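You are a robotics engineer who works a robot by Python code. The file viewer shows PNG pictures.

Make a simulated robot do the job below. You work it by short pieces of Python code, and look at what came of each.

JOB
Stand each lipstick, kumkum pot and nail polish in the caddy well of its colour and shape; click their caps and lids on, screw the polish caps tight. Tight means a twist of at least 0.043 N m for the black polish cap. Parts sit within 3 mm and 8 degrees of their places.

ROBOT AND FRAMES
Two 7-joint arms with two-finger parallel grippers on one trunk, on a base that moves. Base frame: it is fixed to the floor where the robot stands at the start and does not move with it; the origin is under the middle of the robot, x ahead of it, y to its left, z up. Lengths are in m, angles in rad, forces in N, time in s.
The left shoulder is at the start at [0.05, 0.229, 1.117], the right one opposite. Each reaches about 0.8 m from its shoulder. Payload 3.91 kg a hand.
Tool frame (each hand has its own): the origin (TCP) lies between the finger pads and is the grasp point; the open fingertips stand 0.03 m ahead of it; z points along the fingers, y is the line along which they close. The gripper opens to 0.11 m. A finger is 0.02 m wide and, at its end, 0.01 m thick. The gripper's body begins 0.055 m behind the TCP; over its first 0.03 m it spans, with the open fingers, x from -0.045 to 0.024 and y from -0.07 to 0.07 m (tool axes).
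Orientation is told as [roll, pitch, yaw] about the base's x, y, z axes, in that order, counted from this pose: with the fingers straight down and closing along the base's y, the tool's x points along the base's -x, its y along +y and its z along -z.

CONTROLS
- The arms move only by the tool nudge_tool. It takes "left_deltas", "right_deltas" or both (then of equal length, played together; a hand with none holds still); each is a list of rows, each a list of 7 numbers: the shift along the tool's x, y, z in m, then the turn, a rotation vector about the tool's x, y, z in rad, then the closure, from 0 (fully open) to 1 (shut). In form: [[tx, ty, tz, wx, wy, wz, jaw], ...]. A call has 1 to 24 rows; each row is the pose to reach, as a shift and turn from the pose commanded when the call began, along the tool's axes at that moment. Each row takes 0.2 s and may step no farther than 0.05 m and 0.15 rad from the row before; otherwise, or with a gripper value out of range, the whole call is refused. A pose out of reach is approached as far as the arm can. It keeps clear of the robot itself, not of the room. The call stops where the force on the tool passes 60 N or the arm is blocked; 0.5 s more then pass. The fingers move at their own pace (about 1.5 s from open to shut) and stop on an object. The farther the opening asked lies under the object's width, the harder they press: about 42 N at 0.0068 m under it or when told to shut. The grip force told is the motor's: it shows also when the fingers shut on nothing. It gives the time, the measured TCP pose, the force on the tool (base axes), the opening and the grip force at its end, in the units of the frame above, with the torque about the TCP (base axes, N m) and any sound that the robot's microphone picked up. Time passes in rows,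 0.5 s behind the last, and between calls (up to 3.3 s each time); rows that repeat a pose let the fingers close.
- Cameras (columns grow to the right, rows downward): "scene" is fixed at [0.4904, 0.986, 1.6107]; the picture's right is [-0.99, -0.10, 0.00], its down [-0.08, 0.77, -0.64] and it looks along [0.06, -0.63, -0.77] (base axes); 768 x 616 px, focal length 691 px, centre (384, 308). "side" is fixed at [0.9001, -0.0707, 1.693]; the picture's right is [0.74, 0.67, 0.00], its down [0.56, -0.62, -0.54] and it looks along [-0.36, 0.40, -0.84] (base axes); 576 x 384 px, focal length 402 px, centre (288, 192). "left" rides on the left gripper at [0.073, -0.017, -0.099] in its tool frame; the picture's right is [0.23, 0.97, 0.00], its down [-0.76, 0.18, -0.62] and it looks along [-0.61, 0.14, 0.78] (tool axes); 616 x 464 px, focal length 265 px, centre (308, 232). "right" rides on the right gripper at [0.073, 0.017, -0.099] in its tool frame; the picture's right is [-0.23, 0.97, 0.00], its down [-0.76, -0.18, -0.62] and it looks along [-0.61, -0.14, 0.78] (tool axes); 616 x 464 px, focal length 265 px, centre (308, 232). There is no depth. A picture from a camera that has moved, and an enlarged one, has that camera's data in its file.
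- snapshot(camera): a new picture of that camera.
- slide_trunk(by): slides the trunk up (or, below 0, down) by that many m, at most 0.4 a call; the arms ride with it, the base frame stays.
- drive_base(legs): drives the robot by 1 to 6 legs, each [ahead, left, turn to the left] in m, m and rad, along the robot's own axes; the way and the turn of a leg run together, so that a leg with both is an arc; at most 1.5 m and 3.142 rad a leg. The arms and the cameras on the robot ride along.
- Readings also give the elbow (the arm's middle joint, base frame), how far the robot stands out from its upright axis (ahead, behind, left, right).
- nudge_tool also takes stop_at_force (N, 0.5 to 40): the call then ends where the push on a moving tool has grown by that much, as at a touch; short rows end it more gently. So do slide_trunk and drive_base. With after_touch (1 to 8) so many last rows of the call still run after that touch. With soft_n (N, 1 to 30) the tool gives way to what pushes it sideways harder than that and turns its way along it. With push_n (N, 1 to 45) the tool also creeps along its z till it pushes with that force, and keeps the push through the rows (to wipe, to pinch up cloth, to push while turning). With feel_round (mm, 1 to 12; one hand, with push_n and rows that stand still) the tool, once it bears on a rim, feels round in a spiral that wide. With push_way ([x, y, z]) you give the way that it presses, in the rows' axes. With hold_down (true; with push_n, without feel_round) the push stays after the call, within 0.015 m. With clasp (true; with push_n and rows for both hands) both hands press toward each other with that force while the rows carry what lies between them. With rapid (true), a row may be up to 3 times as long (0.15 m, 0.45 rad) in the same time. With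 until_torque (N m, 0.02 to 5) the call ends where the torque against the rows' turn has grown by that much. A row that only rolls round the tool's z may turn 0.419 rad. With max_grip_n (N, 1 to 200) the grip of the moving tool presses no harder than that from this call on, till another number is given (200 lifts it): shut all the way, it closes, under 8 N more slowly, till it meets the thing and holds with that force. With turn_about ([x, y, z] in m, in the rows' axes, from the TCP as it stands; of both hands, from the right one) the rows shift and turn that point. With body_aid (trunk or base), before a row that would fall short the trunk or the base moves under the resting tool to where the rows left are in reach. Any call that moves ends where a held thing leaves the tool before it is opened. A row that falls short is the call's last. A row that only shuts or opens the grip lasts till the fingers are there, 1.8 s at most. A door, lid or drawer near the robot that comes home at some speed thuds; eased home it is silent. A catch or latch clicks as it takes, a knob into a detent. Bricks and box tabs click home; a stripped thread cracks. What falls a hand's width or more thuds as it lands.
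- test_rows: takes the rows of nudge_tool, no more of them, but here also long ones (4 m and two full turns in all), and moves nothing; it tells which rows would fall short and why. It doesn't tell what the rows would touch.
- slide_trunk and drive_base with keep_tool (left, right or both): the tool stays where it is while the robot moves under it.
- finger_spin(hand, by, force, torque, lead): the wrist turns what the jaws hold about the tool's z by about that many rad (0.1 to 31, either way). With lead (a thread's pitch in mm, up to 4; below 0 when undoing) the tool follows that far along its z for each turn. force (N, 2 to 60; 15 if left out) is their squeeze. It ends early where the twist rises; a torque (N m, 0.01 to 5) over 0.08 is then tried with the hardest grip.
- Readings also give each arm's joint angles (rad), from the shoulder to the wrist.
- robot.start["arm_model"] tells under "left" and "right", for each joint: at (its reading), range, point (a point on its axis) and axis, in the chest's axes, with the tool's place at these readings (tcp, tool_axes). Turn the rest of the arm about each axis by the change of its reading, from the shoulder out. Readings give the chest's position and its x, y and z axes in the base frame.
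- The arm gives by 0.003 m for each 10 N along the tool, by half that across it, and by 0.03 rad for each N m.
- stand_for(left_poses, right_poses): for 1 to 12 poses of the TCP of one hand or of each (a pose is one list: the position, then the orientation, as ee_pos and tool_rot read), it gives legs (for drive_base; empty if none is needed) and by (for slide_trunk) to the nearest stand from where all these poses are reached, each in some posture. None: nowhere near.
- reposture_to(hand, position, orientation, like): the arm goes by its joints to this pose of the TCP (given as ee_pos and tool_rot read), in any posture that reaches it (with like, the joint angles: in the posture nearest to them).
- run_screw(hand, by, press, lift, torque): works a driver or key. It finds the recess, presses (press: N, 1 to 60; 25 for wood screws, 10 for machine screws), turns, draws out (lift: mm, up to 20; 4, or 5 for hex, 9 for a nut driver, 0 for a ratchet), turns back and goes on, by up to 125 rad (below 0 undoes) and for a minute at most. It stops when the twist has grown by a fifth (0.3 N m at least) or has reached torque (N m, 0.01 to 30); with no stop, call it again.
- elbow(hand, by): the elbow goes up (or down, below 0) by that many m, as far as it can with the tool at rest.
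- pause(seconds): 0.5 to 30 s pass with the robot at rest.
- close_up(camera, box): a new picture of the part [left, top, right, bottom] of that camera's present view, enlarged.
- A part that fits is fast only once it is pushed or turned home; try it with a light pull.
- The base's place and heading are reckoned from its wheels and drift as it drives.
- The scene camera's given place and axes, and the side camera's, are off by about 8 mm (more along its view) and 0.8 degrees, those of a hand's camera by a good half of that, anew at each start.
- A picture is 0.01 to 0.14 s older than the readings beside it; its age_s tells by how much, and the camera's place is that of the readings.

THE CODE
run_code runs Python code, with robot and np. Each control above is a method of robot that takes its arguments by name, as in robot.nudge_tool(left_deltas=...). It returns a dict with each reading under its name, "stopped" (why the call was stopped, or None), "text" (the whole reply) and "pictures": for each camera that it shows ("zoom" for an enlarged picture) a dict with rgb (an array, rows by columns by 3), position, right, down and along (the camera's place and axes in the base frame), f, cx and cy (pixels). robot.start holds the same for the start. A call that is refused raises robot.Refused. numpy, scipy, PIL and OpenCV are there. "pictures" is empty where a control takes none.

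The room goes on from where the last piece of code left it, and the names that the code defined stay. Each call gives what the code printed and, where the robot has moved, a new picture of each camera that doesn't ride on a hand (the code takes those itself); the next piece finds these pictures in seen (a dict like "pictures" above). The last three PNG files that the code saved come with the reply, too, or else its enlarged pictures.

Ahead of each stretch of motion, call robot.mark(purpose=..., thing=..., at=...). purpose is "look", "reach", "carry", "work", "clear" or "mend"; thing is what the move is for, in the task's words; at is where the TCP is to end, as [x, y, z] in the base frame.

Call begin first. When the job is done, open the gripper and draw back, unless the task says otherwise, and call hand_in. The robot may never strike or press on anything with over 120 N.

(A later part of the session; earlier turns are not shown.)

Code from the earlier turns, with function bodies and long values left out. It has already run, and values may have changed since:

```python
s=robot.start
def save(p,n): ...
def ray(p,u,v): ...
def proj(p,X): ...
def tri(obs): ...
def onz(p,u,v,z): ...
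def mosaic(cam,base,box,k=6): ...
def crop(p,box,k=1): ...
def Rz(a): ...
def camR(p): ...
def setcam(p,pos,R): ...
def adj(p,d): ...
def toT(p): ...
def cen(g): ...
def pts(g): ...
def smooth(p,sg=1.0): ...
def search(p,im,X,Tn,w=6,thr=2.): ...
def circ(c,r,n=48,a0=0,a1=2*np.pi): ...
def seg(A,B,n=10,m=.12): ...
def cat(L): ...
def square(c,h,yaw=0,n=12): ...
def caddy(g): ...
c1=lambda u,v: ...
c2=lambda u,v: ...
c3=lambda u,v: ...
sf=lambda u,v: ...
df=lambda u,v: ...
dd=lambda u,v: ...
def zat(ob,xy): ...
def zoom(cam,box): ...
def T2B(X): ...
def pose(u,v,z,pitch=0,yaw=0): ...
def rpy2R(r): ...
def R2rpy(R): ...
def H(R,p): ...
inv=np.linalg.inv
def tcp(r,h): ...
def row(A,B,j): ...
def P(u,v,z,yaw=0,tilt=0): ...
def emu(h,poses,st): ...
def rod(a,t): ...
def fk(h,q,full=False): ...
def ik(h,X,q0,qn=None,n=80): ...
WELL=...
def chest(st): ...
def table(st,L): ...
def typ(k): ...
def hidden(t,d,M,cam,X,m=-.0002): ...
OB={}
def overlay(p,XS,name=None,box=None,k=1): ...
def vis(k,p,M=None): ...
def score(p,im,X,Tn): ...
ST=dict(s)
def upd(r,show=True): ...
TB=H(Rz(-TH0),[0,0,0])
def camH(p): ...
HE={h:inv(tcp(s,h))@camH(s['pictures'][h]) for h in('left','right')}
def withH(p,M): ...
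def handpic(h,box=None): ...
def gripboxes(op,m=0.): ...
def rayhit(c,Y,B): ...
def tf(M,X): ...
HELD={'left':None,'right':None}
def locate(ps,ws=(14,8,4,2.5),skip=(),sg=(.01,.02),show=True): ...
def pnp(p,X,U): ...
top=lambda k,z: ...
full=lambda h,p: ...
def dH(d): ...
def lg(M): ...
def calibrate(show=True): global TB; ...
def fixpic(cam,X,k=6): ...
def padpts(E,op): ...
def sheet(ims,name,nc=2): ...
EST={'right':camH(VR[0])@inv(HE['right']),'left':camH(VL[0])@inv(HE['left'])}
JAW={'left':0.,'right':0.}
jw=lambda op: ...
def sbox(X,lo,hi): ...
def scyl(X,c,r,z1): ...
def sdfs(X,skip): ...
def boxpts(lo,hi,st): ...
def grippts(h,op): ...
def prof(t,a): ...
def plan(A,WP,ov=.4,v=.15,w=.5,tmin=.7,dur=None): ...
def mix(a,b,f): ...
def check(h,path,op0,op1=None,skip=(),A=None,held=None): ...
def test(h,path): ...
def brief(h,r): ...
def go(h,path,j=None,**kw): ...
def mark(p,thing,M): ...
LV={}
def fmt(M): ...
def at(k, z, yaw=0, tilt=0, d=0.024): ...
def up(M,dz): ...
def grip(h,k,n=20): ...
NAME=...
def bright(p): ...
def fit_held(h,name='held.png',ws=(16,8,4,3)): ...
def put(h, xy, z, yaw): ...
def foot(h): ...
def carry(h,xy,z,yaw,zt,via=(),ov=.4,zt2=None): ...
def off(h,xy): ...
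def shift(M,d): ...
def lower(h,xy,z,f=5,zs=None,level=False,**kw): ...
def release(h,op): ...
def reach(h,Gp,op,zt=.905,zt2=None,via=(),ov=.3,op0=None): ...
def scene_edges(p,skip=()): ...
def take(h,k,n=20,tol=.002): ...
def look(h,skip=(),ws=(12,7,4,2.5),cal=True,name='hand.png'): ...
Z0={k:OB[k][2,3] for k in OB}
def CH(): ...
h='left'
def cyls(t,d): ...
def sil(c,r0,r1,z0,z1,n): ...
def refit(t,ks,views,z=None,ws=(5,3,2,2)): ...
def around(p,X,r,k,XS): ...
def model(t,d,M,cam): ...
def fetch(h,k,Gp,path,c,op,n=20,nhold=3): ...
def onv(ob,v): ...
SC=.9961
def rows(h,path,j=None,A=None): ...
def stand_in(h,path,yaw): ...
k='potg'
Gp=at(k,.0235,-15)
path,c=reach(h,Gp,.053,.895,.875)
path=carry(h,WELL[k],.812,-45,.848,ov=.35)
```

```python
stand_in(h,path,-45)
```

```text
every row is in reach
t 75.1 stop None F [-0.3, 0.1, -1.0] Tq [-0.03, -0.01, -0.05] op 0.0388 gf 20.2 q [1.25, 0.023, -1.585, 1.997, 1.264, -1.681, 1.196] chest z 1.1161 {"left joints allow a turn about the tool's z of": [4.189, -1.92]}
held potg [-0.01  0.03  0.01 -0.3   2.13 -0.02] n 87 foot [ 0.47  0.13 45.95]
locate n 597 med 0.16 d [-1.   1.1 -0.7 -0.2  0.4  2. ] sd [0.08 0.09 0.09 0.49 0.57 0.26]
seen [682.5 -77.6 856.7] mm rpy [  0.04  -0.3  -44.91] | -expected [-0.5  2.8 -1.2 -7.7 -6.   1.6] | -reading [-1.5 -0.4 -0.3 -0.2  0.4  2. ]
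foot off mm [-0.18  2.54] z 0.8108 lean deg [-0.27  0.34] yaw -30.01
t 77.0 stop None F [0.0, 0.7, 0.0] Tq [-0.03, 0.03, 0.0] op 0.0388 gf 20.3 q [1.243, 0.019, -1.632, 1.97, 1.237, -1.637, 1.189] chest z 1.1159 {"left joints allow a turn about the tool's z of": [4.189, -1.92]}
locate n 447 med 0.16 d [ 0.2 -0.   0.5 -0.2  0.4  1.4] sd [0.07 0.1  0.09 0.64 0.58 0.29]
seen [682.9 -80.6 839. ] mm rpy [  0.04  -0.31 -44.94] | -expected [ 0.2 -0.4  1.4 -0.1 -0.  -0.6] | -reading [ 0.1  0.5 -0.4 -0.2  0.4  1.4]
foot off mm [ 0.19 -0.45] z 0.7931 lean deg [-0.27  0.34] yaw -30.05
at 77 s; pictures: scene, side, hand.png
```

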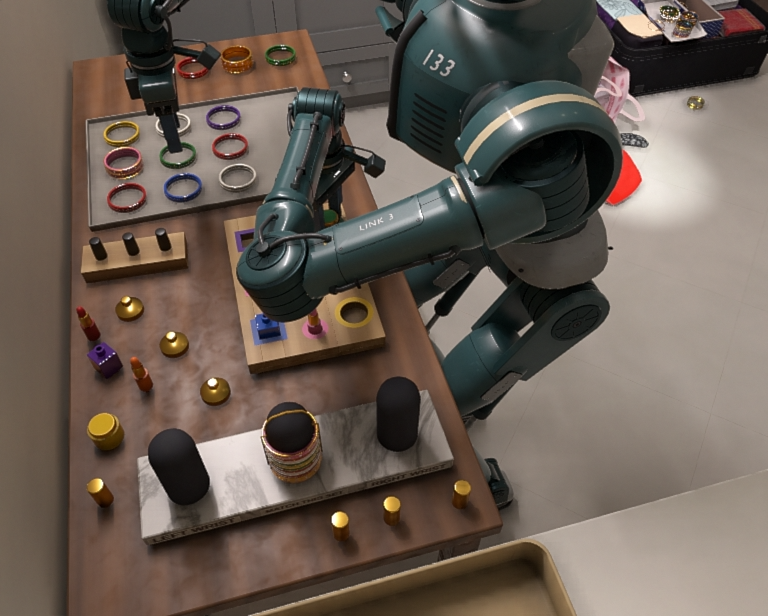

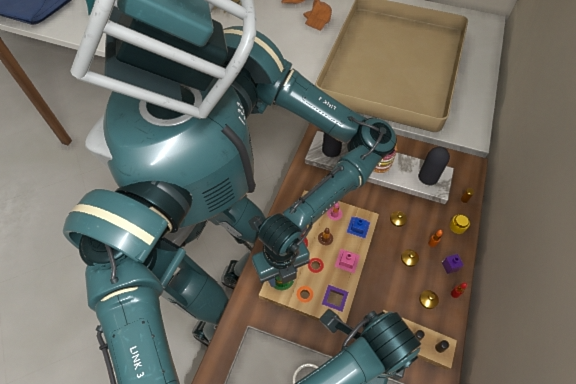

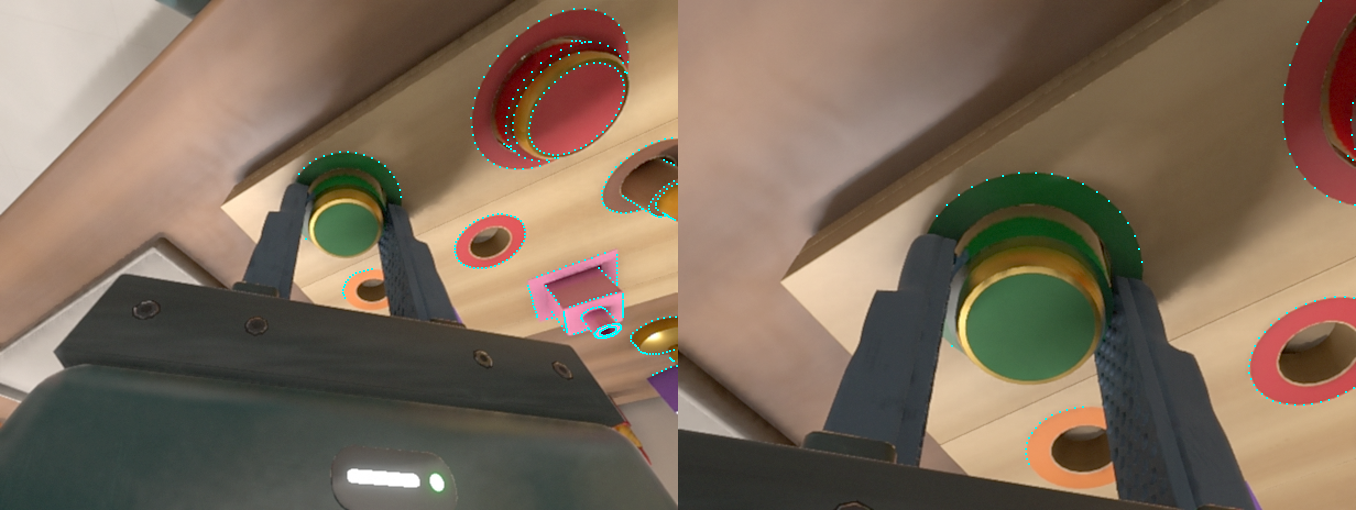

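```python
_release=release
def release(h,op):
    k=HELD[h][0];r=_release(h,op)
    if k in WELL:OB[k][2,3]=Z0[k]+.0121
    look(h,name=None,cal=False);return r
def stand_in(h,path,yaw):
    k=HELD[h][0];z=Z0[k]+.0109
    assert test(h,path+[put(h,WELL[k],z,yaw)])
    mark('carry',NAME[k],put(h,WELL[k],z,yaw));r=go(h,path);assert not r['stopped']
    fit_held(h,name=None,ws=(8,4,3));look(h,name=None);off(h,WELL[k])
    assert np.linalg.norm(foot(h)[:2,3]-WELL[k][:2])<.0045 and np.abs(foot(h)[:2,2]).max()<.03
    lower(h,WELL[k],z);look(h);off(h,WELL[k])
release(h,.052)
k='lor';Gp=at(k,.0235,-15);path,c=reach(h,Gp,.033,.91,.90)
fetch(h,k,Gp,path,c,.033,nhold=5)
path=carry(h,WELL[k],.812,-35,.855,ov=.35);test(h,path+[put(h,WELL[k],.792,-35)])
def gap(h,path):
    o='right' if h=='left' else 'left'
    from scipy.spatial import cKDTree
    q=np.array(ST[o+'_joint angles']);ps=tf(CH(),fk(o,q,True)[1])
    T=cKDTree(tf(EST[o],grippts(o,ST[o+'_opening'])));T2=cKDTree(seg(ps[3],ps[5],20,0)[0]);gp=grippts(h,ST[h+'_opening'])
    print('gap to other hand %.0f, forearm %.0f mm'%(1000*min(T.query(tf(M,gp))[0].min() for M in path),1000*min(T2.query(tf(M,gp))[0].min()-.05 for M in path)))
gap(h,path)
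```

```text
t 77.5 stop None F [0.1, -0.4, 0.0] Tq [0.02, -0.03, 0.01] op 0.0528 gf 0.0 q [1.243, 0.019, -1.632, 1.97, 1.237, -1.637, 1.189] chest z 1.1159 {'left_mean force': [0.24, 0.1, -0.07], 'right_mean force': [0.3, -0.02, -0.23], "left joints allow a turn about the tool's z of": [4.189, -1.92]}
locate n 591 med 0.16 d [ 0.1  0.2 -0.1 -0.7  0.   1.3] sd [0.07 0.1  0.08 0.59 0.55 0.3 ]
seen [683.  -80.6 839.1] mm rpy [  0.04  -0.34 -44.95] | -expected [ 0.1 -0.   0.1 -0.4 -0.4 -0.1] | -reading [ 0.1  0.5 -0.3 -0.7  0.   1.3]
rows 19 clear: caddy 6@0 potg 6@0 lor 6@17 table 18@18 lid2 25@18 bpur 29@18 | held: 
every row is in reach
t 81.7 stop None F [-0.1, 0.1, -0.5] Tq [-0.01, -0.01, 0.0] op 0.0328 gf 0.1 q [1.33, 0.475, -1.489, 1.236, 1.374, -1.478, 0.515] chest z 1.1161 {"left joints allow a turn about the tool's z of": [3.491, -2.443]}
locate n 470 med 0.06 d [ 0.9 -0.3  0.1 -0.8  0.3  0.3] sd [0.16 0.11 0.12 0.73 1.25 0.38]
seen [994.4 146.4 828.1] mm rpy [  0.18   0.17 -15.38] | -expected [-0.1 -0.6 -0.2  3.9  2.1 -6.7] | -reading [ 1.8 -0.1  0.2 -0.8  0.3  0.3]
axis at pad [ 0.04  0.55 24.  ] foot [-0.   0.5 47.3] mm rpy [  0.22  -0.12 -15.38]
t 83.2 stop None F [0.0, -0.9, 0.7] Tq [0.01, -0.03, 0.03] op 0.0188 gf 20.9 q [1.328, 0.475, -1.487, 1.236, 1.374, -1.478, 0.515] chest z 1.1161 {'left_mean force': [-0.07, 0.1, 0.09], 'right_mean force': [0.18, -0.03, -0.12], "left joints allow a turn about the tool's z of": [3.491, -2.443]}
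held lor [ 0.51  0.03 -0.05 -1.93  1.84 -0.11] n 76 foot [ 0.52  0.08 47.29]
rows 17 clear: table 21@0 caddy 23@16 bpur 30@0 | held: table 3@0 caddy 6@16 bpink 23@9
every row is in reach
gap to other hand 51, forearm 108 mm
at 83 s; pictures: scene, side, hand.png, held.png
```

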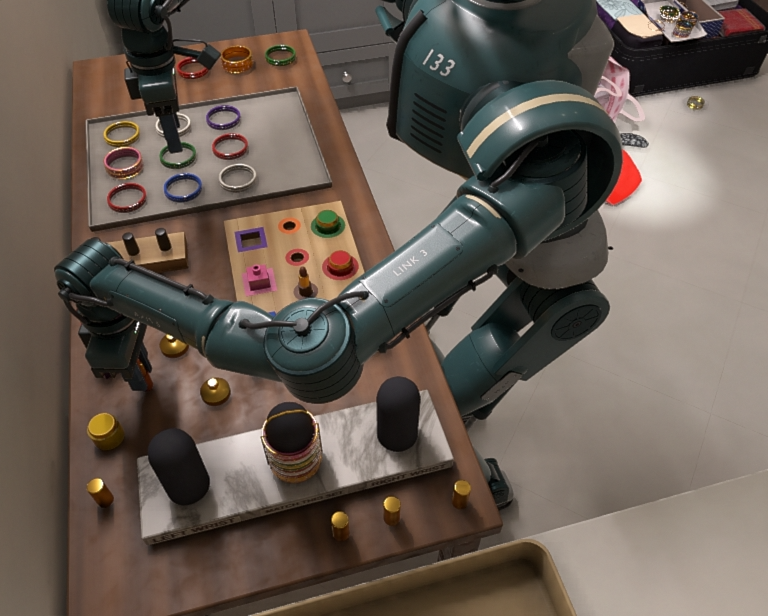

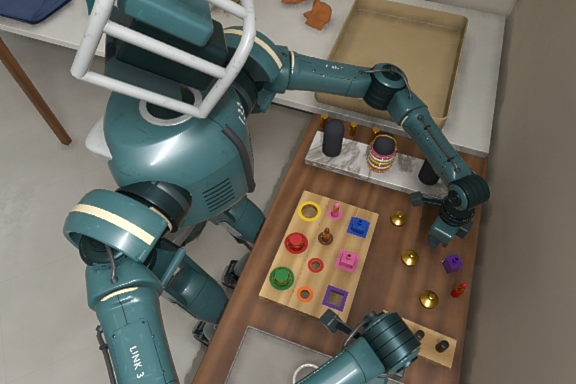

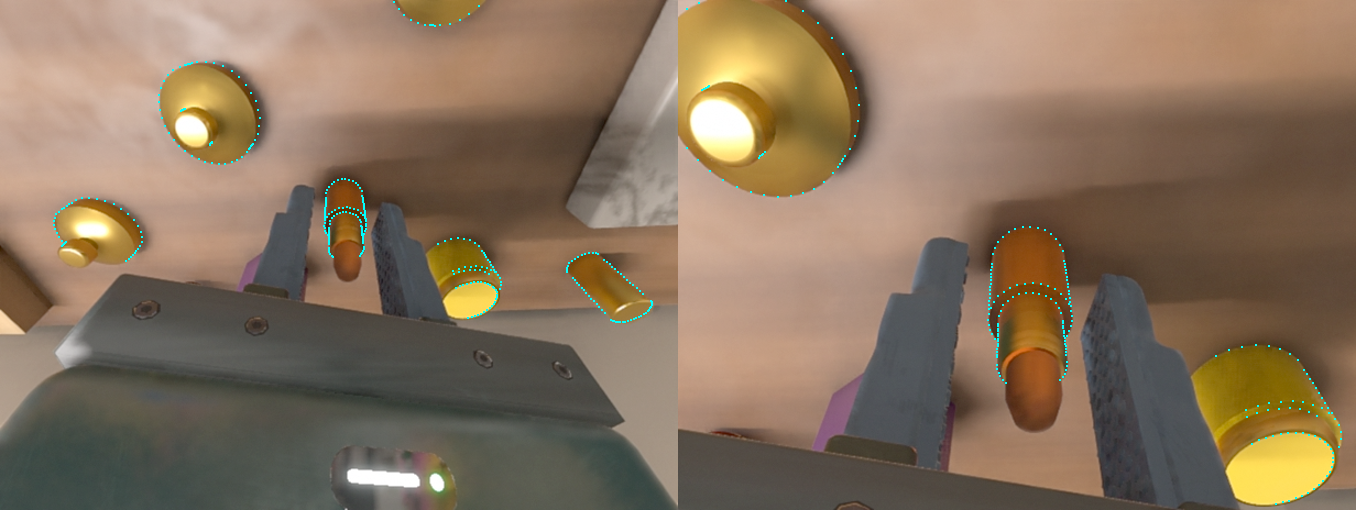

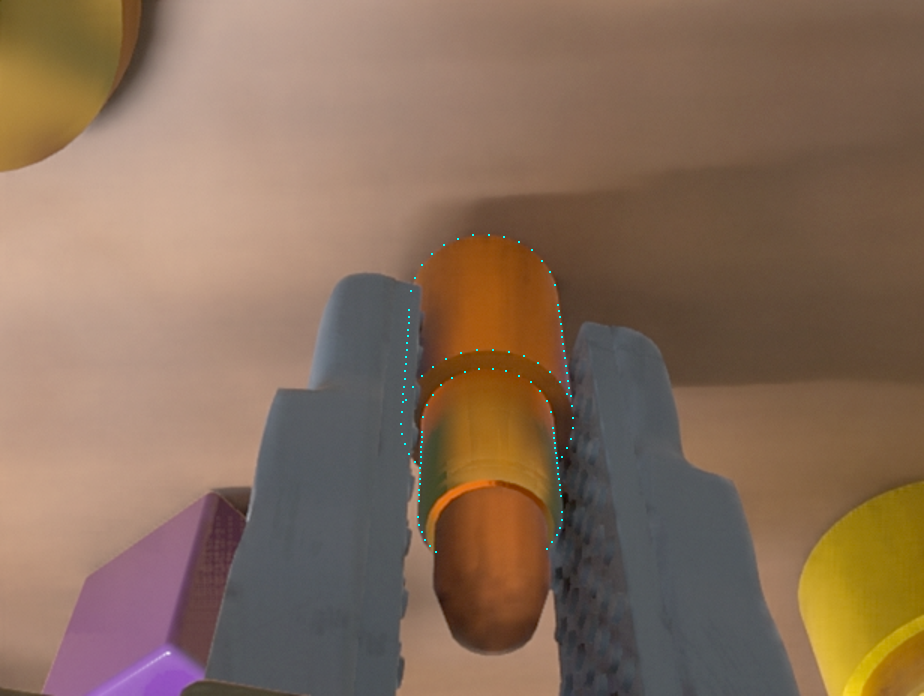

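```python
stand_in(h,path,-35)
```

```text
every row is in reach
t 87.1 stop None F [0.4, -0.7, -0.8] Tq [-0.02, 0.01, 0.01] op 0.0188 gf 20.1 q [1.325, 0.007, -1.581, 1.766, 1.326, -1.607, 1.168] chest z 1.1167 {"left joints allow a turn about the tool's z of": [4.189, -1.92]}
held lor [ 0.05 -0.01 -0.04 -0.64  2.26  0.  ] n 70 foot [ 0.63  0.09 47.24]
locate n 483 med 0.14 d [ 0.6 -1.2 -0.4 -3.  -0.   3. ] sd [0.1  0.16 0.1  0.93 0.68 0.29]
seen [746.9 -98.  858.4] mm rpy [ -0.13  -0.06 -34.88] | -expected [ 1.7 -1.6 -0.9 -4.2  0.2  2. ] | -reading [-0.4 -0.9  0.4 -3.  -0.   3. ]
foot off mm [ 1.59 -1.76] z 0.8111 lean deg [0.1  0.14] yaw -19.5
t 88.8 stop None F [0.2, -1.3, 3.2] Tq [0.0, 0.03, 0.02] op 0.0188 gf 20.9 q [1.293, 0.017, -1.611, 1.765, 1.292, -1.58, 1.164] chest z 1.1176 {"left joints allow a turn about the tool's z of": [4.189, -2.094]}
locate n 452 med 0.15 d [ 0.2 -0.6  0.1 -0.5  0.2  2.5] sd [0.09 0.13 0.09 0.88 0.69 0.27]
seen [745.3 -95.8 840. ] mm rpy [ -0.14  -0.09 -34.91] | -expected [-0.   0.5  1.2 -0.3 -0.3 -0.5] | -reading [ 0.6 -1.4 -0.9 -0.5  0.2  2.5]
foot off mm [-0.02  0.48] z 0.7928 lean deg [0.08 0.16] yaw -19.52
at 89 s; pictures: scene, side, hand.png
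```

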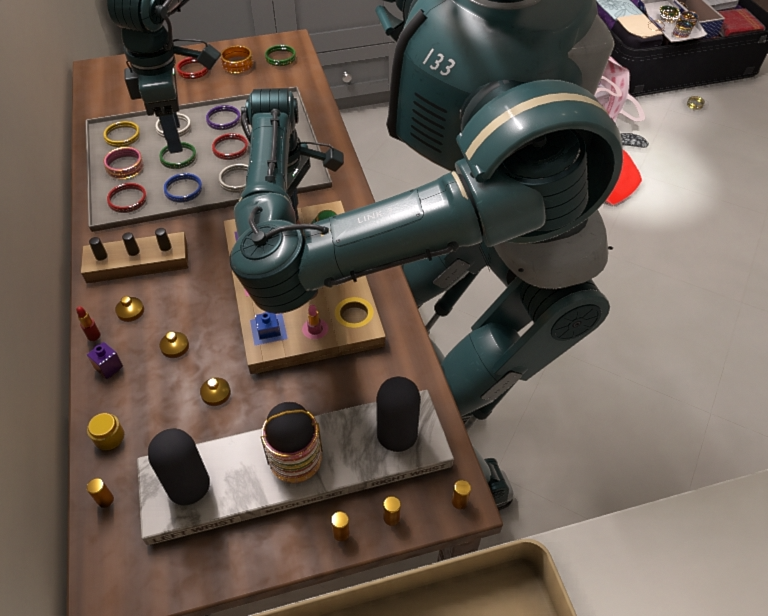

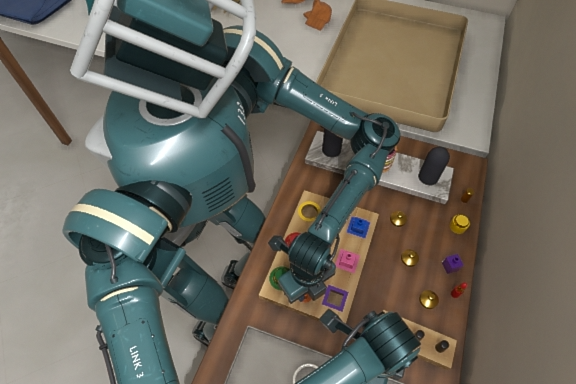

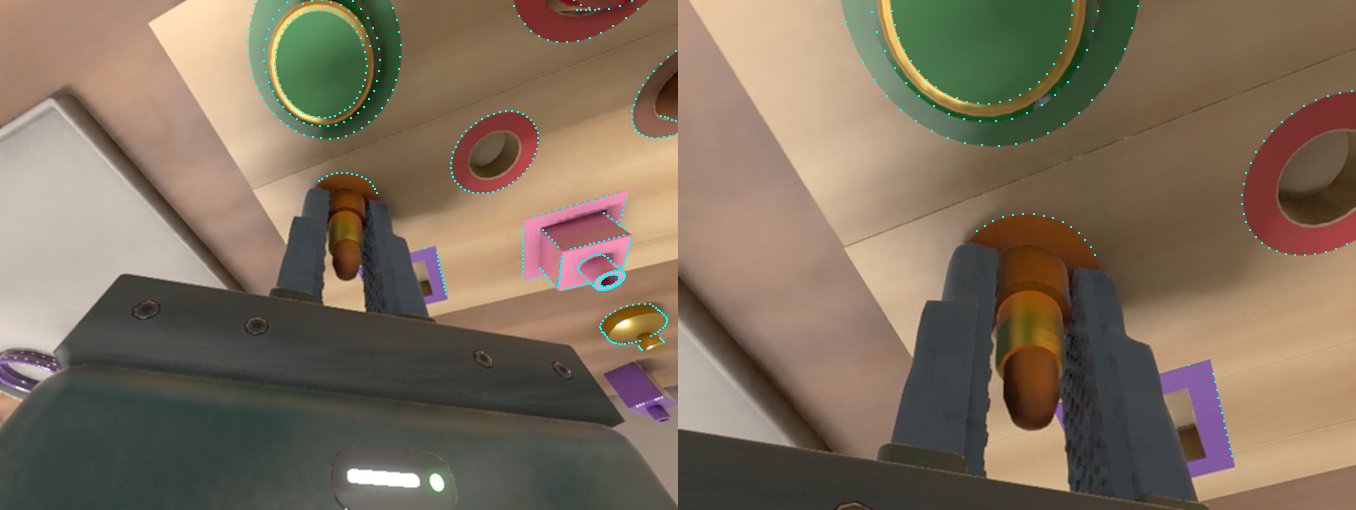

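```python
release(h,.033)
k='lred';Gp=at(k,.0255,-10,14);path,c=reach(h,Gp,.033,.915,.895)
fetch(h,k,Gp,path,c,.033,n=25)
path=carry(h,WELL[k],.812,-30,.852,ov=.3);test(h,path+[put(h,WELL[k],.792,-30)]);gap(h,path)
```

```text
t 89.4 stop None F [-0.1, 0.2, 0.1] Tq [0.01, -0.01, -0.02] op 0.0325 gf 0.1 q [1.292, 0.017, -1.613, 1.765, 1.29, -1.578, 1.164] chest z 1.1175 {'left_mean force': [0.54, -0.25, 0.88], 'right_mean force': [0.03, 0.08, -0.44], "left joints allow a turn about the tool's z of": [4.189, -2.094]}
locate n 562 med 0.17 d [ 0.7 -0.3 -0.8  0.4  0.6  1.8] sd [0.09 0.1  0.07 0.63 0.72 0.26]
seen [745.3 -95.3 838.7] mm rpy [ -0.11  -0.04 -34.95] | -expected [ 0.   0.4 -1.3  0.9  0.4 -0.7] | -reading [ 1.3 -0.8 -0.4  0.4  0.6  1.8]
rows 18 clear: caddy 5@0 lor 6@0 lred 6@16 wall 13@14 bpur 15@17 table 18@17 | held: 
every row is in reach
t 93.4 stop None F [0.3, -1.3, -0.1] Tq [-0.01, 0.02, 0.0] op 0.0325 gf 0.0 q [1.335, 0.155, -1.48, 0.935, 1.199, -1.281, 0.658] chest z 1.1175 {"left joints allow a turn about the tool's z of": [3.665, -2.443]}
locate n 455 med 0.12 d [ 1.1  0.7  0.  -0.6 -0.3 -1. ] sd [0.16 0.14 0.12 0.79 1.38 0.59]
seen [1059.5   38.3  830.5] mm rpy [  0.25 -13.94  -9.93] | -expected [-1.   0.1  1.   4.4  0.3  2.2] | -reading [ 3.1  1.  -0.9 -0.6 -0.3 -1. ]
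axis at pad [-1.   -0.03 24.  ] foot [ 5.4 -0.1 50. ] mm rpy [ -2.2   13.77 -10.17]
t 94.5 stop None F [0.0, 0.1, 0.4] Tq [0.04, -0.01, 0.02] op 0.0188 gf 24.3 q [1.335, 0.157, -1.48, 0.937, 1.199, -1.283, 0.658] chest z 1.1175 {'left_mean force': [0.09, -0.13, -0.14], 'right_mean force': [-0.05, 0.07, -0.13], "left joints allow a turn about the tool's z of": [3.665, -2.443]}
held lred [-0.31 -0.01 -0.02 -0.01 -0.17  0.07] n 66 foot [ 5.13 -0.01 49.94]
rows 17 clear: wall 14@0 bpur 20@0 table 21@0 caddy 24@16 lid1 26@0 | held: table 3@0 caddy 6@16 bpink 16@10
every row is in reach
gap to other hand 96, forearm 163 mm
at 95 s; pictures: scene, side, hand.png, held.png
```

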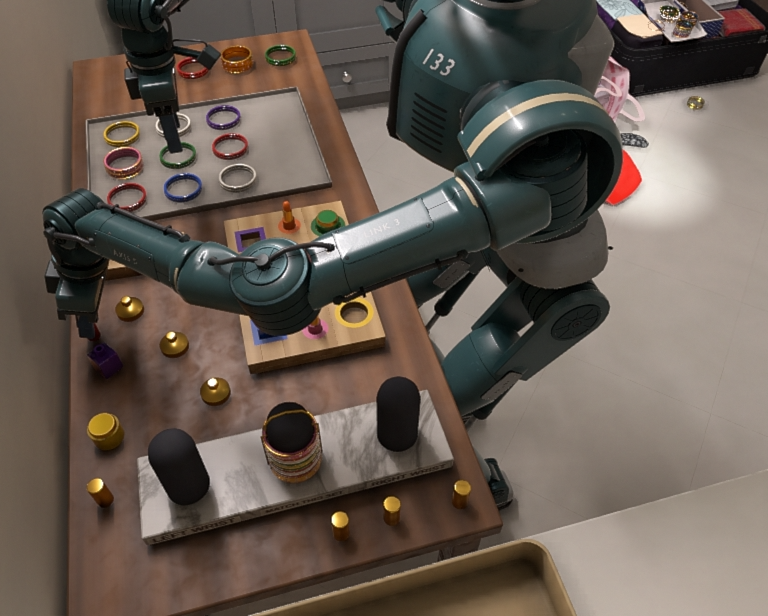

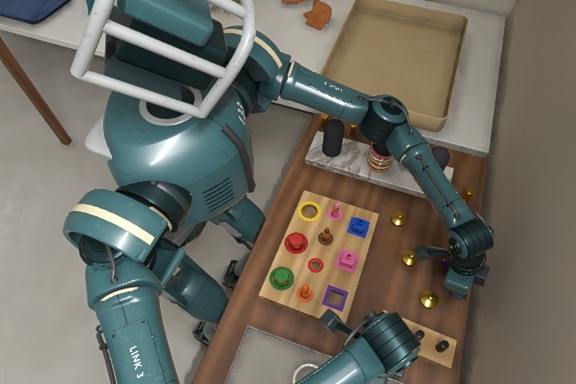

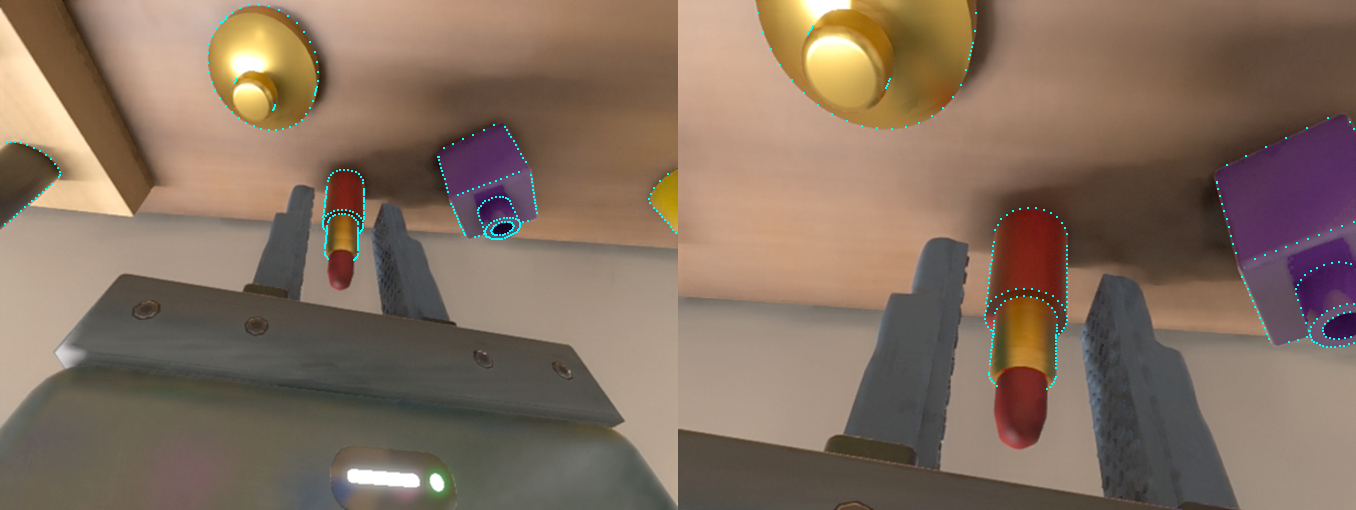

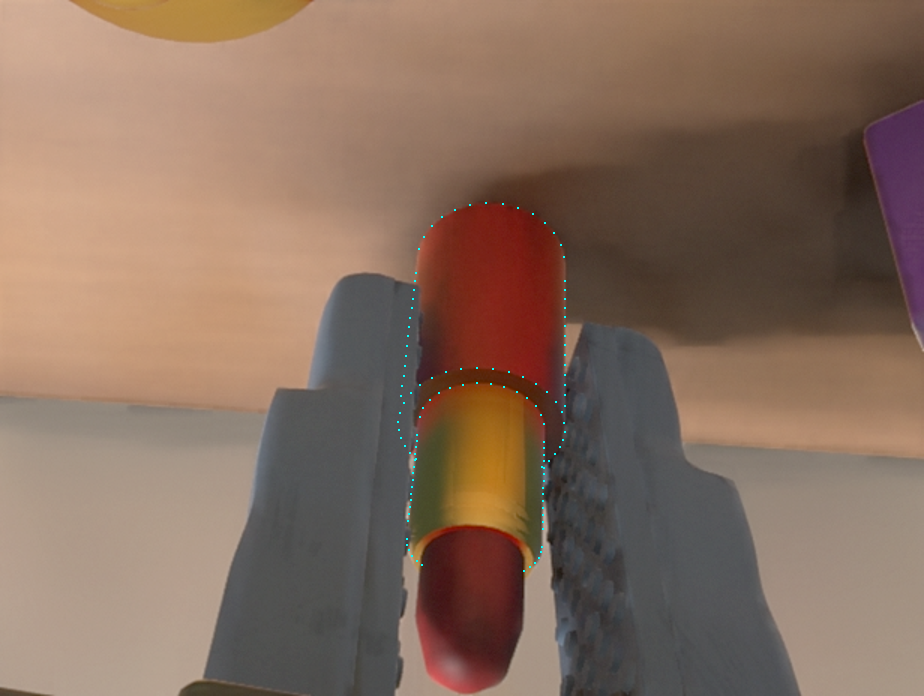

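```python
stand_in(h,path,-30)
```

```text
every row is in reach
t 98.3 stop None F [0.6, 0.1, 0.0] Tq [-0.01, 0.0, -0.04] op 0.0188 gf 24.1 q [1.312, 0.305, -1.63, 2.196, 1.056, -1.569, 1.386] chest z 1.1173 {"left joints allow a turn about the tool's z of": [4.712, -1.92]}
held lred [-0.02 -0.12 -0.   -0.09 -1.13  1.09] n 59 foot [ 5.08 -0.12 49.94]
locate n 1063 med 0.16 d [-0.  -0.8 -0.7  0.8  0.5 -0.4] sd [0.06 0.06 0.05 0.31 0.43 0.18]
seen [738.5 -19.2 860. ] mm rpy [  0.43 -13.66 -30.2 ] | -expected [-0.1 -0.8 -1.7  5.   2.5 -1.7] | -reading [-0.  -0.6  0.3  0.8  0.5 -0.4]
foot off mm [-0.28 -0.72] z 0.8103 lean deg [ 0.08 -0.27] yaw -20.29
t 100.0 stop None F [-0.8, -0.6, -0.4] Tq [-0.03, 0.02, 0.01] op 0.0188 gf 24.7 q [1.283, 0.311, -1.663, 2.18, 1.007, -1.543, 1.377] chest z 1.1173 {"left joints allow a turn about the tool's z of": [4.887, -2.094]}
locate n 964 med 0.16 d [ 0.6  0.4  1.   0.5 -0.3 -0.3] sd [0.05 0.05 0.04 0.27 0.39 0.17]
seen [739.2 -17.7 843.1] mm rpy [  0.44 -13.71 -30.2 ] | -expected [ 0.4  0.8  1.8 -0.3 -0.8  0.1] | -reading [ 0.9  0.   0.3  0.5 -0.3 -0.3]
foot off mm [0.41 0.77] z 0.7934 lean deg [ 0.03 -0.26] yaw -20.28
at 100 s; pictures: scene, side, hand.png
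```

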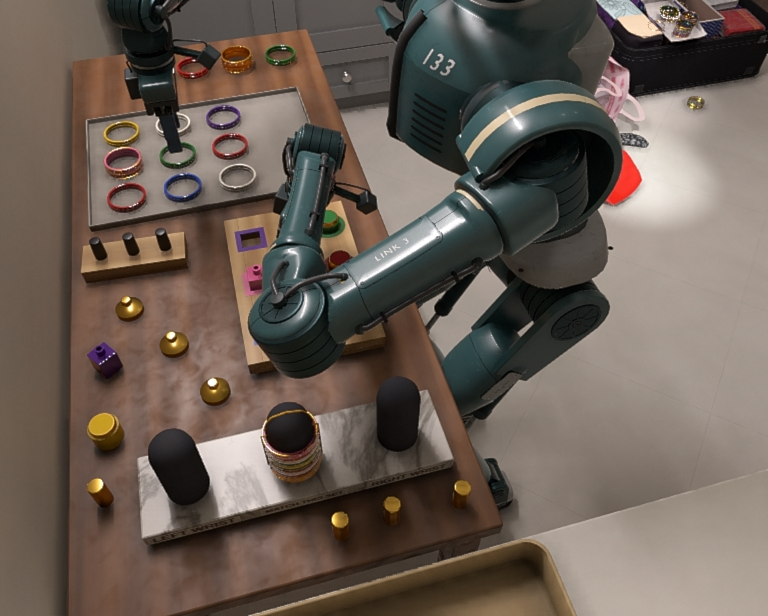

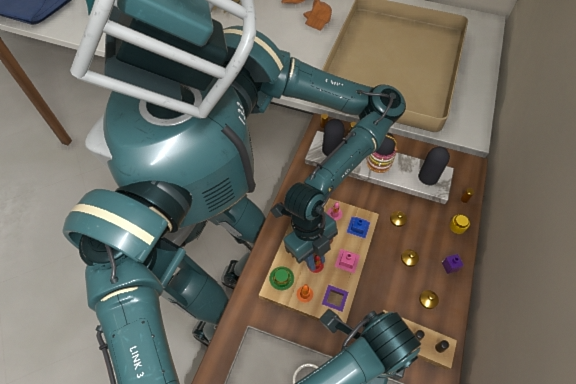

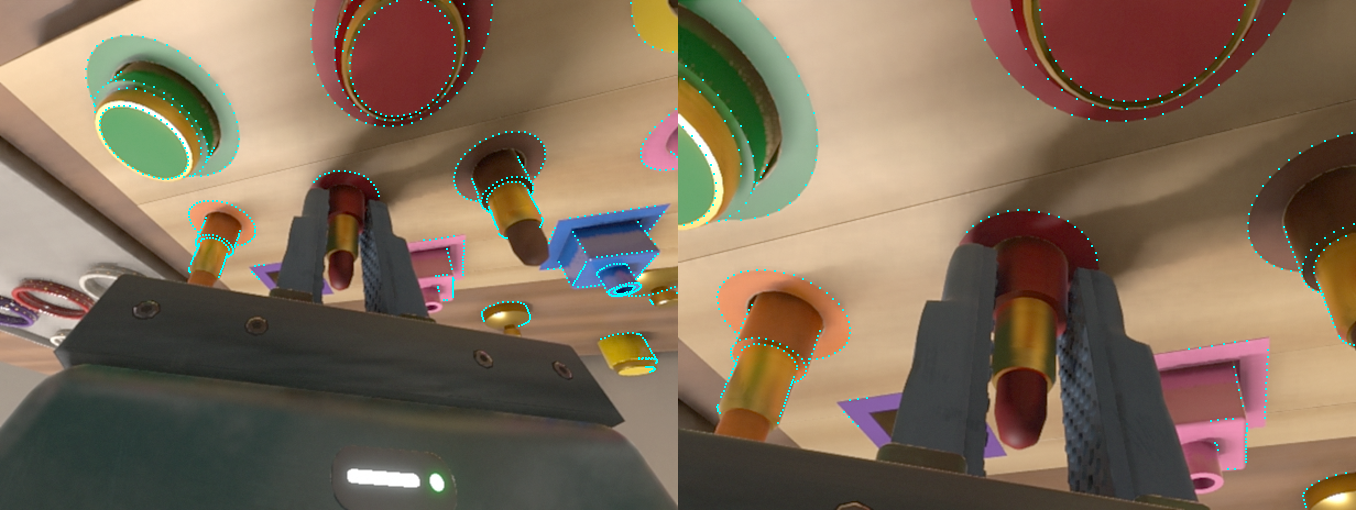

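```python
release(h,.043)
k='bpur';Gp=at(k,.0265,35.8,11);path,c=reach(h,Gp,.043,.915,.885)
fetch(h,k,Gp,path,c,.043)
path=carry(h,WELL[k],.812,0,.832,ov=.3);test(h,path+[put(h,WELL[k],.792,0)]);gap(h,path)
```

```text
t 100.8 stop None F [-0.3, 0.7, -0.3] Tq [0.02, 0.0, -0.01] op 0.0428 gf 0.1 q [1.281, 0.312, -1.665, 2.18, 1.004, -1.541, 1.377] chest z 1.1173 {'left_mean force': [-0.16, 0.11, 0.35], 'right_mean force': [-0.3, 0.09, 0.16], "left joints allow a turn about the tool's z of": [4.887, -2.094]}
locate n 990 med 0.14 d [ 0.7 -0.6 -0.7  0.8  0.2  2.9] sd [0.05 0.04 0.04 0.26 0.39 0.18]
seen [739.2 -17.6 841.6] mm rpy [  0.44 -13.74 -30.19] | -expected [ 0.   0.1 -1.5 -0.2 -0.4  0.2] | -reading [ 1.6 -0.5  0.1  0.8  0.2  2.9]
rows 18 clear: caddy 6@0 bpur 7@17 lred 11@0 wall 13@15 table 19@17 lbrown 21@0 | held: 
every row is in reach
t 104.8 stop None F [0.4, -0.3, -0.2] Tq [0.02, -0.01, -0.01] op 0.0428 gf 0.1 q [1.325, 0.26, -1.456, 1.035, 1.15, -1.459, 1.436] chest z 1.1173 {"left joints allow a turn about the tool's z of": [4.363, -1.571]}
locate n 316 med 0.1 d [ 1.3 -0.5  1.5 -2.2  1.   0.7] sd [0.22 0.24 0.19 1.97 1.53 0.68]
seen [1041.5   98.4  832.4] mm rpy [ -0.56 -10.84  35.88] | -expected [-0.  -0.   2.2 -9.4 -3.4 -0.5] | -reading [ 2.3 -1.2  0.4 -2.2  1.   0.7]
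axis at pad [-0.11  0.24 24.  ] foot [ 5.3  0.5 52.2] mm rpy [-0.57 10.84 -0.08]
t 106.3 stop None F [0.5, -0.5, 0.4] Tq [0.02, -0.04, 0.01] op 0.0293 gf 20.6 q [1.326, 0.26, -1.454, 1.037, 1.15, -1.461, 1.436] chest z 1.1173 {'left_mean force': [-0.13, 0.13, 0.04], 'right_mean force': [0.16, 0.1, 0.14], "left joints allow a turn about the tool's z of": [4.363, -1.571]}
held bpur [ 0.02  0.3  -0.03 -0.05 -0.45 -2.13] n 97 foot [ 5.29  0.29 52.15]
rows 16 clear: wall 13@1 table 23@0 caddy 27@15 | held: table 2@0 caddy 6@15
every row is in reach
gap to other hand 46, forearm 108 mm
at 106 s; pictures: scene, side, hand.png, held.png
```

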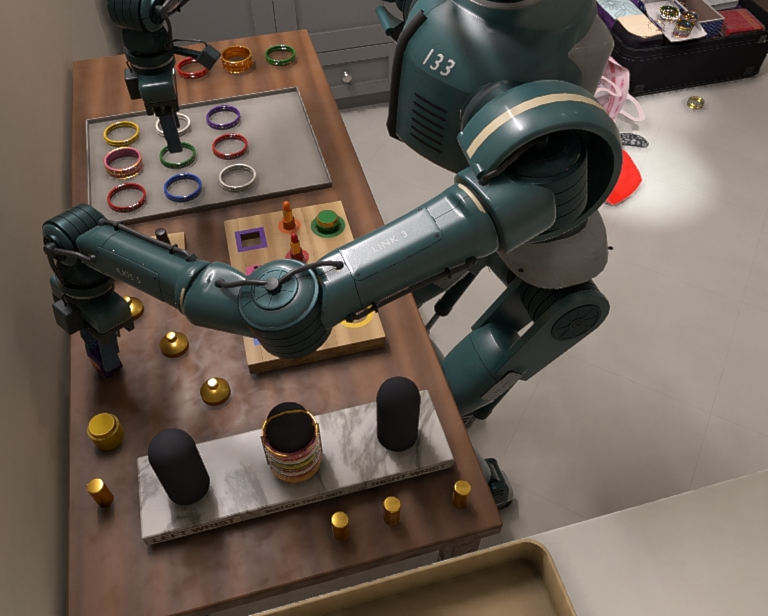

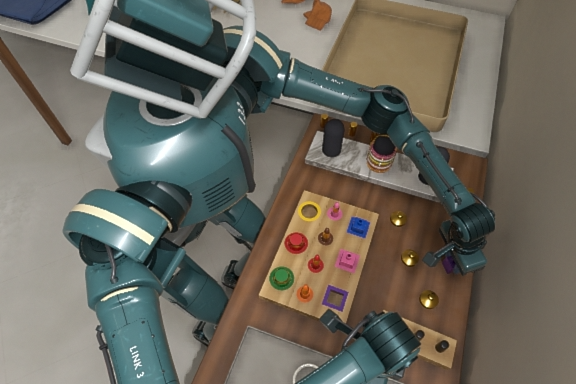

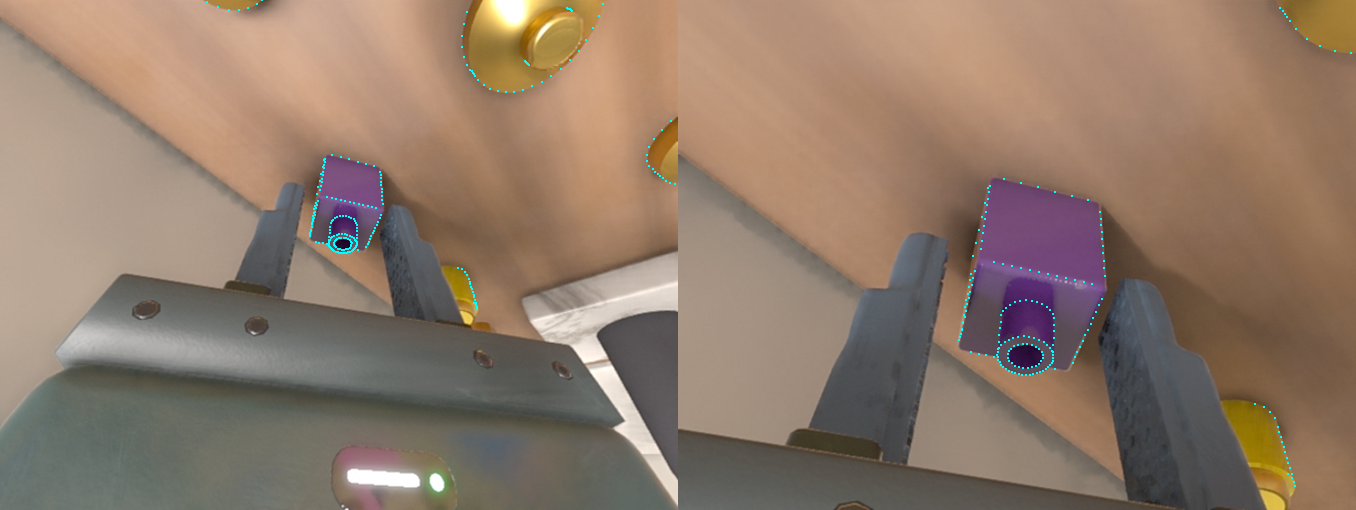

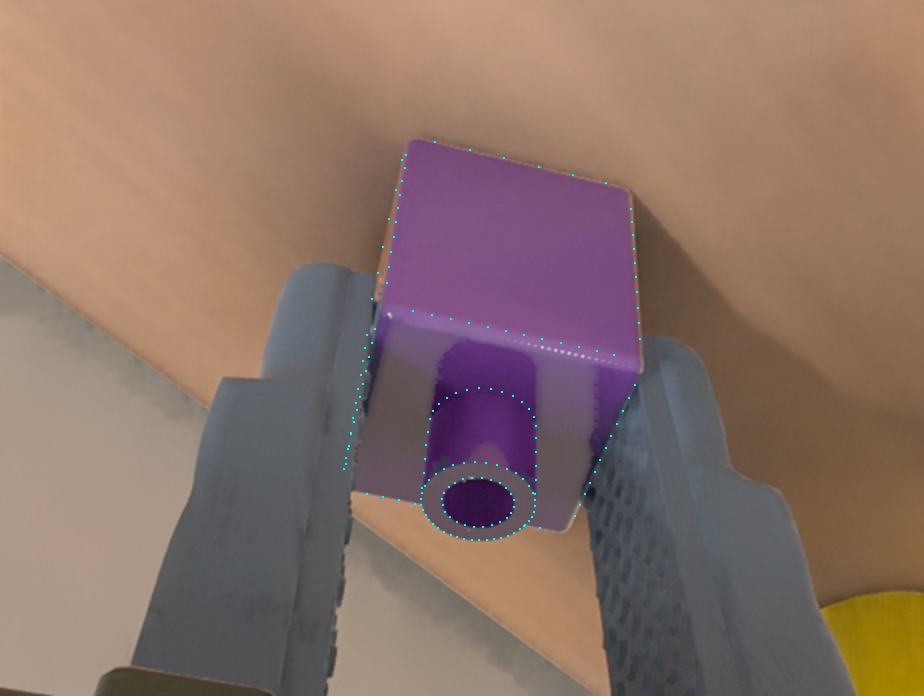

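```python
stand_in(h,path,0)
```

```text
every row is in reach
t 109.8 stop None F [-0.1, 0.6, -0.7] Tq [0.0, -0.01, 0.0] op 0.0293 gf 20.5 q [1.319, 0.077, -1.55, 1.763, 1.138, -1.635, 1.688] chest z 1.1159 {"left joints allow a turn about the tool's z of": [4.712, -1.571]}
held bpur [ 0.02 -0.02 -0.06  0.11  2.48 -2.32] n 93 foot [ 5.37  0.25 52.08]
locate n 662 med 0.16 d [ 0.4 -0.3  0.   0.1 -3.1  0.1] sd [0.12 0.08 0.08 0.5  0.77 0.28]
seen [806.6 -80.3 864.1] mm rpy [ -0.51 -10.76   0.08] | -expected [ 0.1 -0.6 -0.1  0.5  0.9  3.2] | -reading [ 1.3 -0.1  0.7  0.1 -3.1  0.1]
foot off mm [-0.08 -0.58] z 0.8119 lean deg [0.19 0.  ] yaw 0.31
t 112.1 stop stopped in row 7 (left hand): the force on the tool changed by as much as was asked; the commanded pose now lies on the row's line, as far along as the tool got F [-0.2, 0.2, 0.1] Tq [-0.02, -0.03, 0.03] op 0.0293 gf 21.3 q [1.288, 0.08, -1.578, 1.749, 1.101, -1.606, 1.682] chest z 1.1159 {"left joints allow a turn about the tool's z of": [4.712, -1.571], 'stopped in row 7 (left hand)': "the force on the tool changed by as much as was asked; the commanded pose now lies on the row's line, as far along as the tool got"}
locate n 569 med 0.16 d [ 0.1 -0.8 -0.5 -0.  -2.8 -0. ] sd [0.1  0.07 0.08 0.49 0.73 0.32]
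seen [806.8 -79.9 844.6] mm rpy [ -0.51 -10.75   0.08] | -expected [ 0.4 -0.8 -0.2 -0.  -2.8 -0. ] | -reading [ 0.4 -0.8 -0.2 -0.  -2.8 -0. ]
foot off mm [ 0.07 -0.21] z 0.7925 lean deg [0.21 0.01] yaw 0.31
at 112 s; pictures: scene, side, hand.png
```

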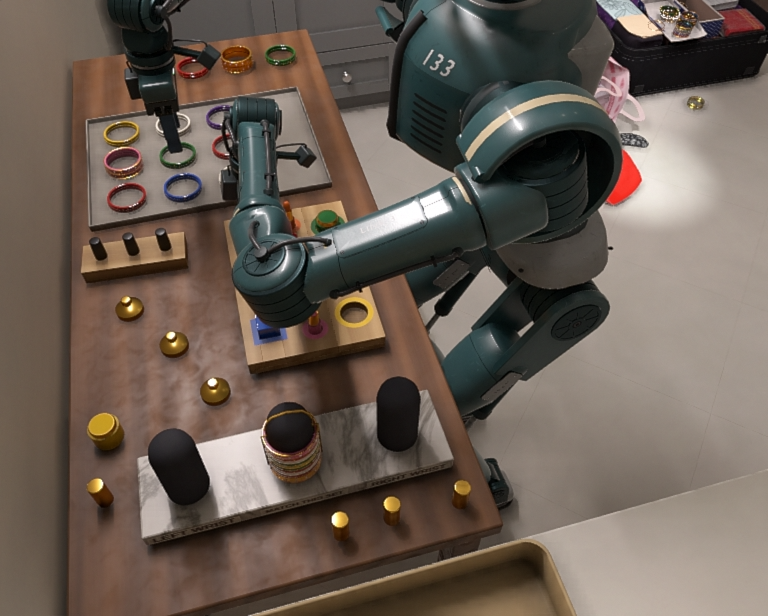

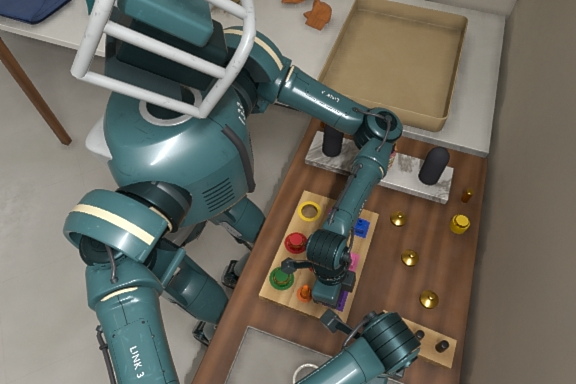

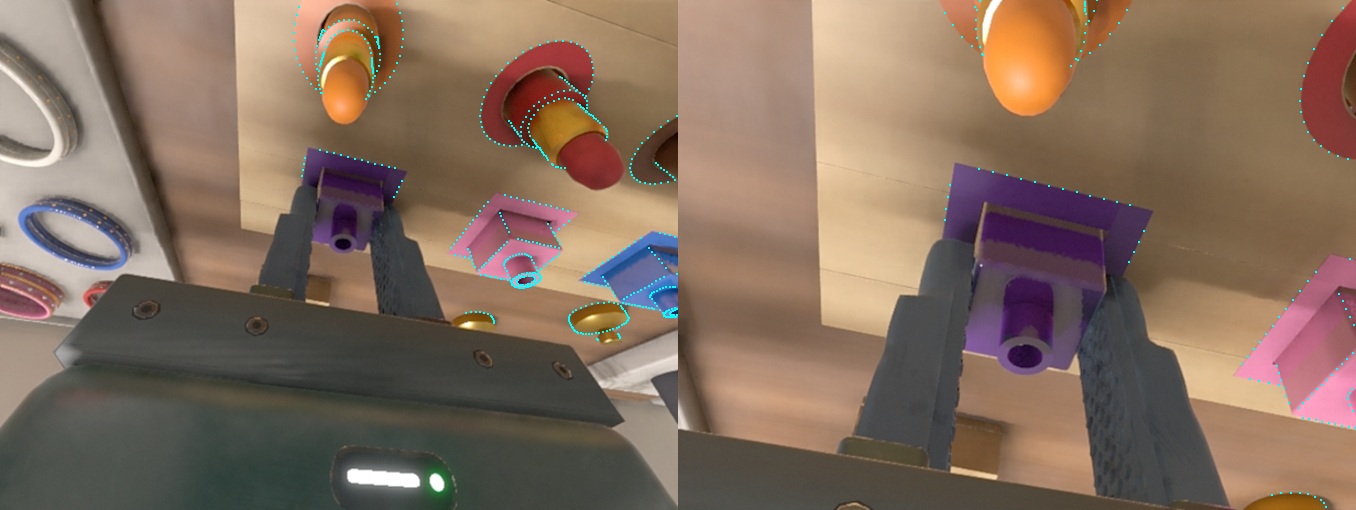

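```python
def brief(h,r):
    print('t',r.get('clock'),'stop',(r['stopped'] or '')[:110],'F',r[h+'_ft_force'],'Tq',r[h+'_torque'],'op',r[h+'_opening'],'gf',r[h+'_grasp_force'],'q',r[h+'_joint angles'],'cz',r['chest position'][2],{k:v for k,v in r.items() if k not in s and 'allow' not in k and 'stopped in' not in k and not('mean' in k and h not in k)})
release(h,.053)
k='poty';Gp=at(k,.024,0,5);path,c=reach(h,Gp,.053,.895,.875)
fetch(h,k,Gp,path,c,.053)
path=carry(h,WELL[k],.812,-10,.875,ov=.25)
for dz in(0,.05,.08):
    print(dz);test(h,[up(M,-dz) for M in path[2:]+[put(h,WELL[k],.792,-10)]])
    print([round(float(np.linalg.norm(tf(inv(CH())@up(M,-dz),[0,0,-.19])-[.05,.229,0])),3) for M in path[-8:]])
```

```text
t 113.0 stop  F [-0.1, -0.6, 0.0] Tq [0.0, 0.02, 0.03] op 0.0534 gf 0.0 q [1.288, 0.08, -1.578, 1.749, 1.101, -1.606, 1.682] cz 1.1159 {'left_mean force': [-0.03, 0.08, 0.4]}
locate n 749 med 0.16 d [-0.2 -0.4 -0.5  0.  -4.1  0.1] sd [0.1  0.06 0.07 0.41 0.75 0.28]
seen [806.7 -79.8 844.6] mm rpy [ -0.51 -10.82   0.08] | -expected [-0.   0.1 -0.   0.1 -1.4  0.1] | -reading [ 0.4 -0.9 -0.2  0.  -4.1  0.1]
rows 18 clear: poty 6@17 caddy 9@0 bpur 12@0 table 17@17 wall 19@17 | held: 
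every row is in reach
t 117.4 stop  F [-0.4, 0.3, 0.1] Tq [0.0, -0.01, -0.02] op 0.0534 gf 0.0 q [1.314, 0.525, -1.422, 1.065, 1.318, -1.41, 0.557] cz 1.1161 {}
locate n 247 med 0.08 d [ 1.3  0.   0.1 -0.3  6.6  3.7] sd [0.36 0.25 0.27 1.47 2.87 1.43]
seen [1043.4  216.9  828.4] mm rpy [ 0.22 -4.6  -0.17] | -expected [-0.6 -0.2  0.2  3.8  7.  -2.7] | -reading [ 1.7  0.8 -1.1 -0.3  6.6  3.7]
axis at pad [-0.73  0.15 24.  ] foot [ 1.2  0.1 48.2] mm rpy [ 0.2   4.6  -0.16]
t 118.7 stop  F [-0.2, -1.3, -0.3] Tq [0.01, -0.03, -0.05] op 0.0388 gf 20.3 q [1.314, 0.525, -1.422, 1.066, 1.318, -1.41, 0.559] cz 1.1161 {'left_mean force': [-0.13, -0.08, 0.12]}
held poty [ 0.25 -0.05  0.1   0.47  0.33 -1.57] n 76 foot [ 1.48 -0.06 48.31]
rows 20 clear: wall 20@0 table 20@0 caddy 23@19 | held: table 3@0 caddy 6@19 lpink 14@13
0
left hand would fall short: row 13, 14, 15, 16, 17, 18 (row 13: joint 4 at its end (1 is at the shoulder); short by 0.007 m and 0.0 rad; another posture of the arm reaches the last pose; with body_aid the robot looks for a place from which the rows are in reach)
[0.274, 0.245, 0.223, 0.211, 0.209, 0.212, 0.217, 0.219]
0.05
left hand would fall short: row 14, 15 (row 14: joint 4 at its end (1 is at the shoulder); short by 0.014 m and 0.0 rad; another posture of the arm reaches the last pose; with body_aid the robot looks for a place from which the rows are in reach)
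[0.279, 0.251, 0.229, 0.218, 0.22, 0.227, 0.236, 0.239]
0.08
every row is in reach
[0.287, 0.259, 0.238, 0.227, 0.231, 0.241, 0.251, 0.255]
at 119 s; pictures: scene, side, hand.png, held.png
```

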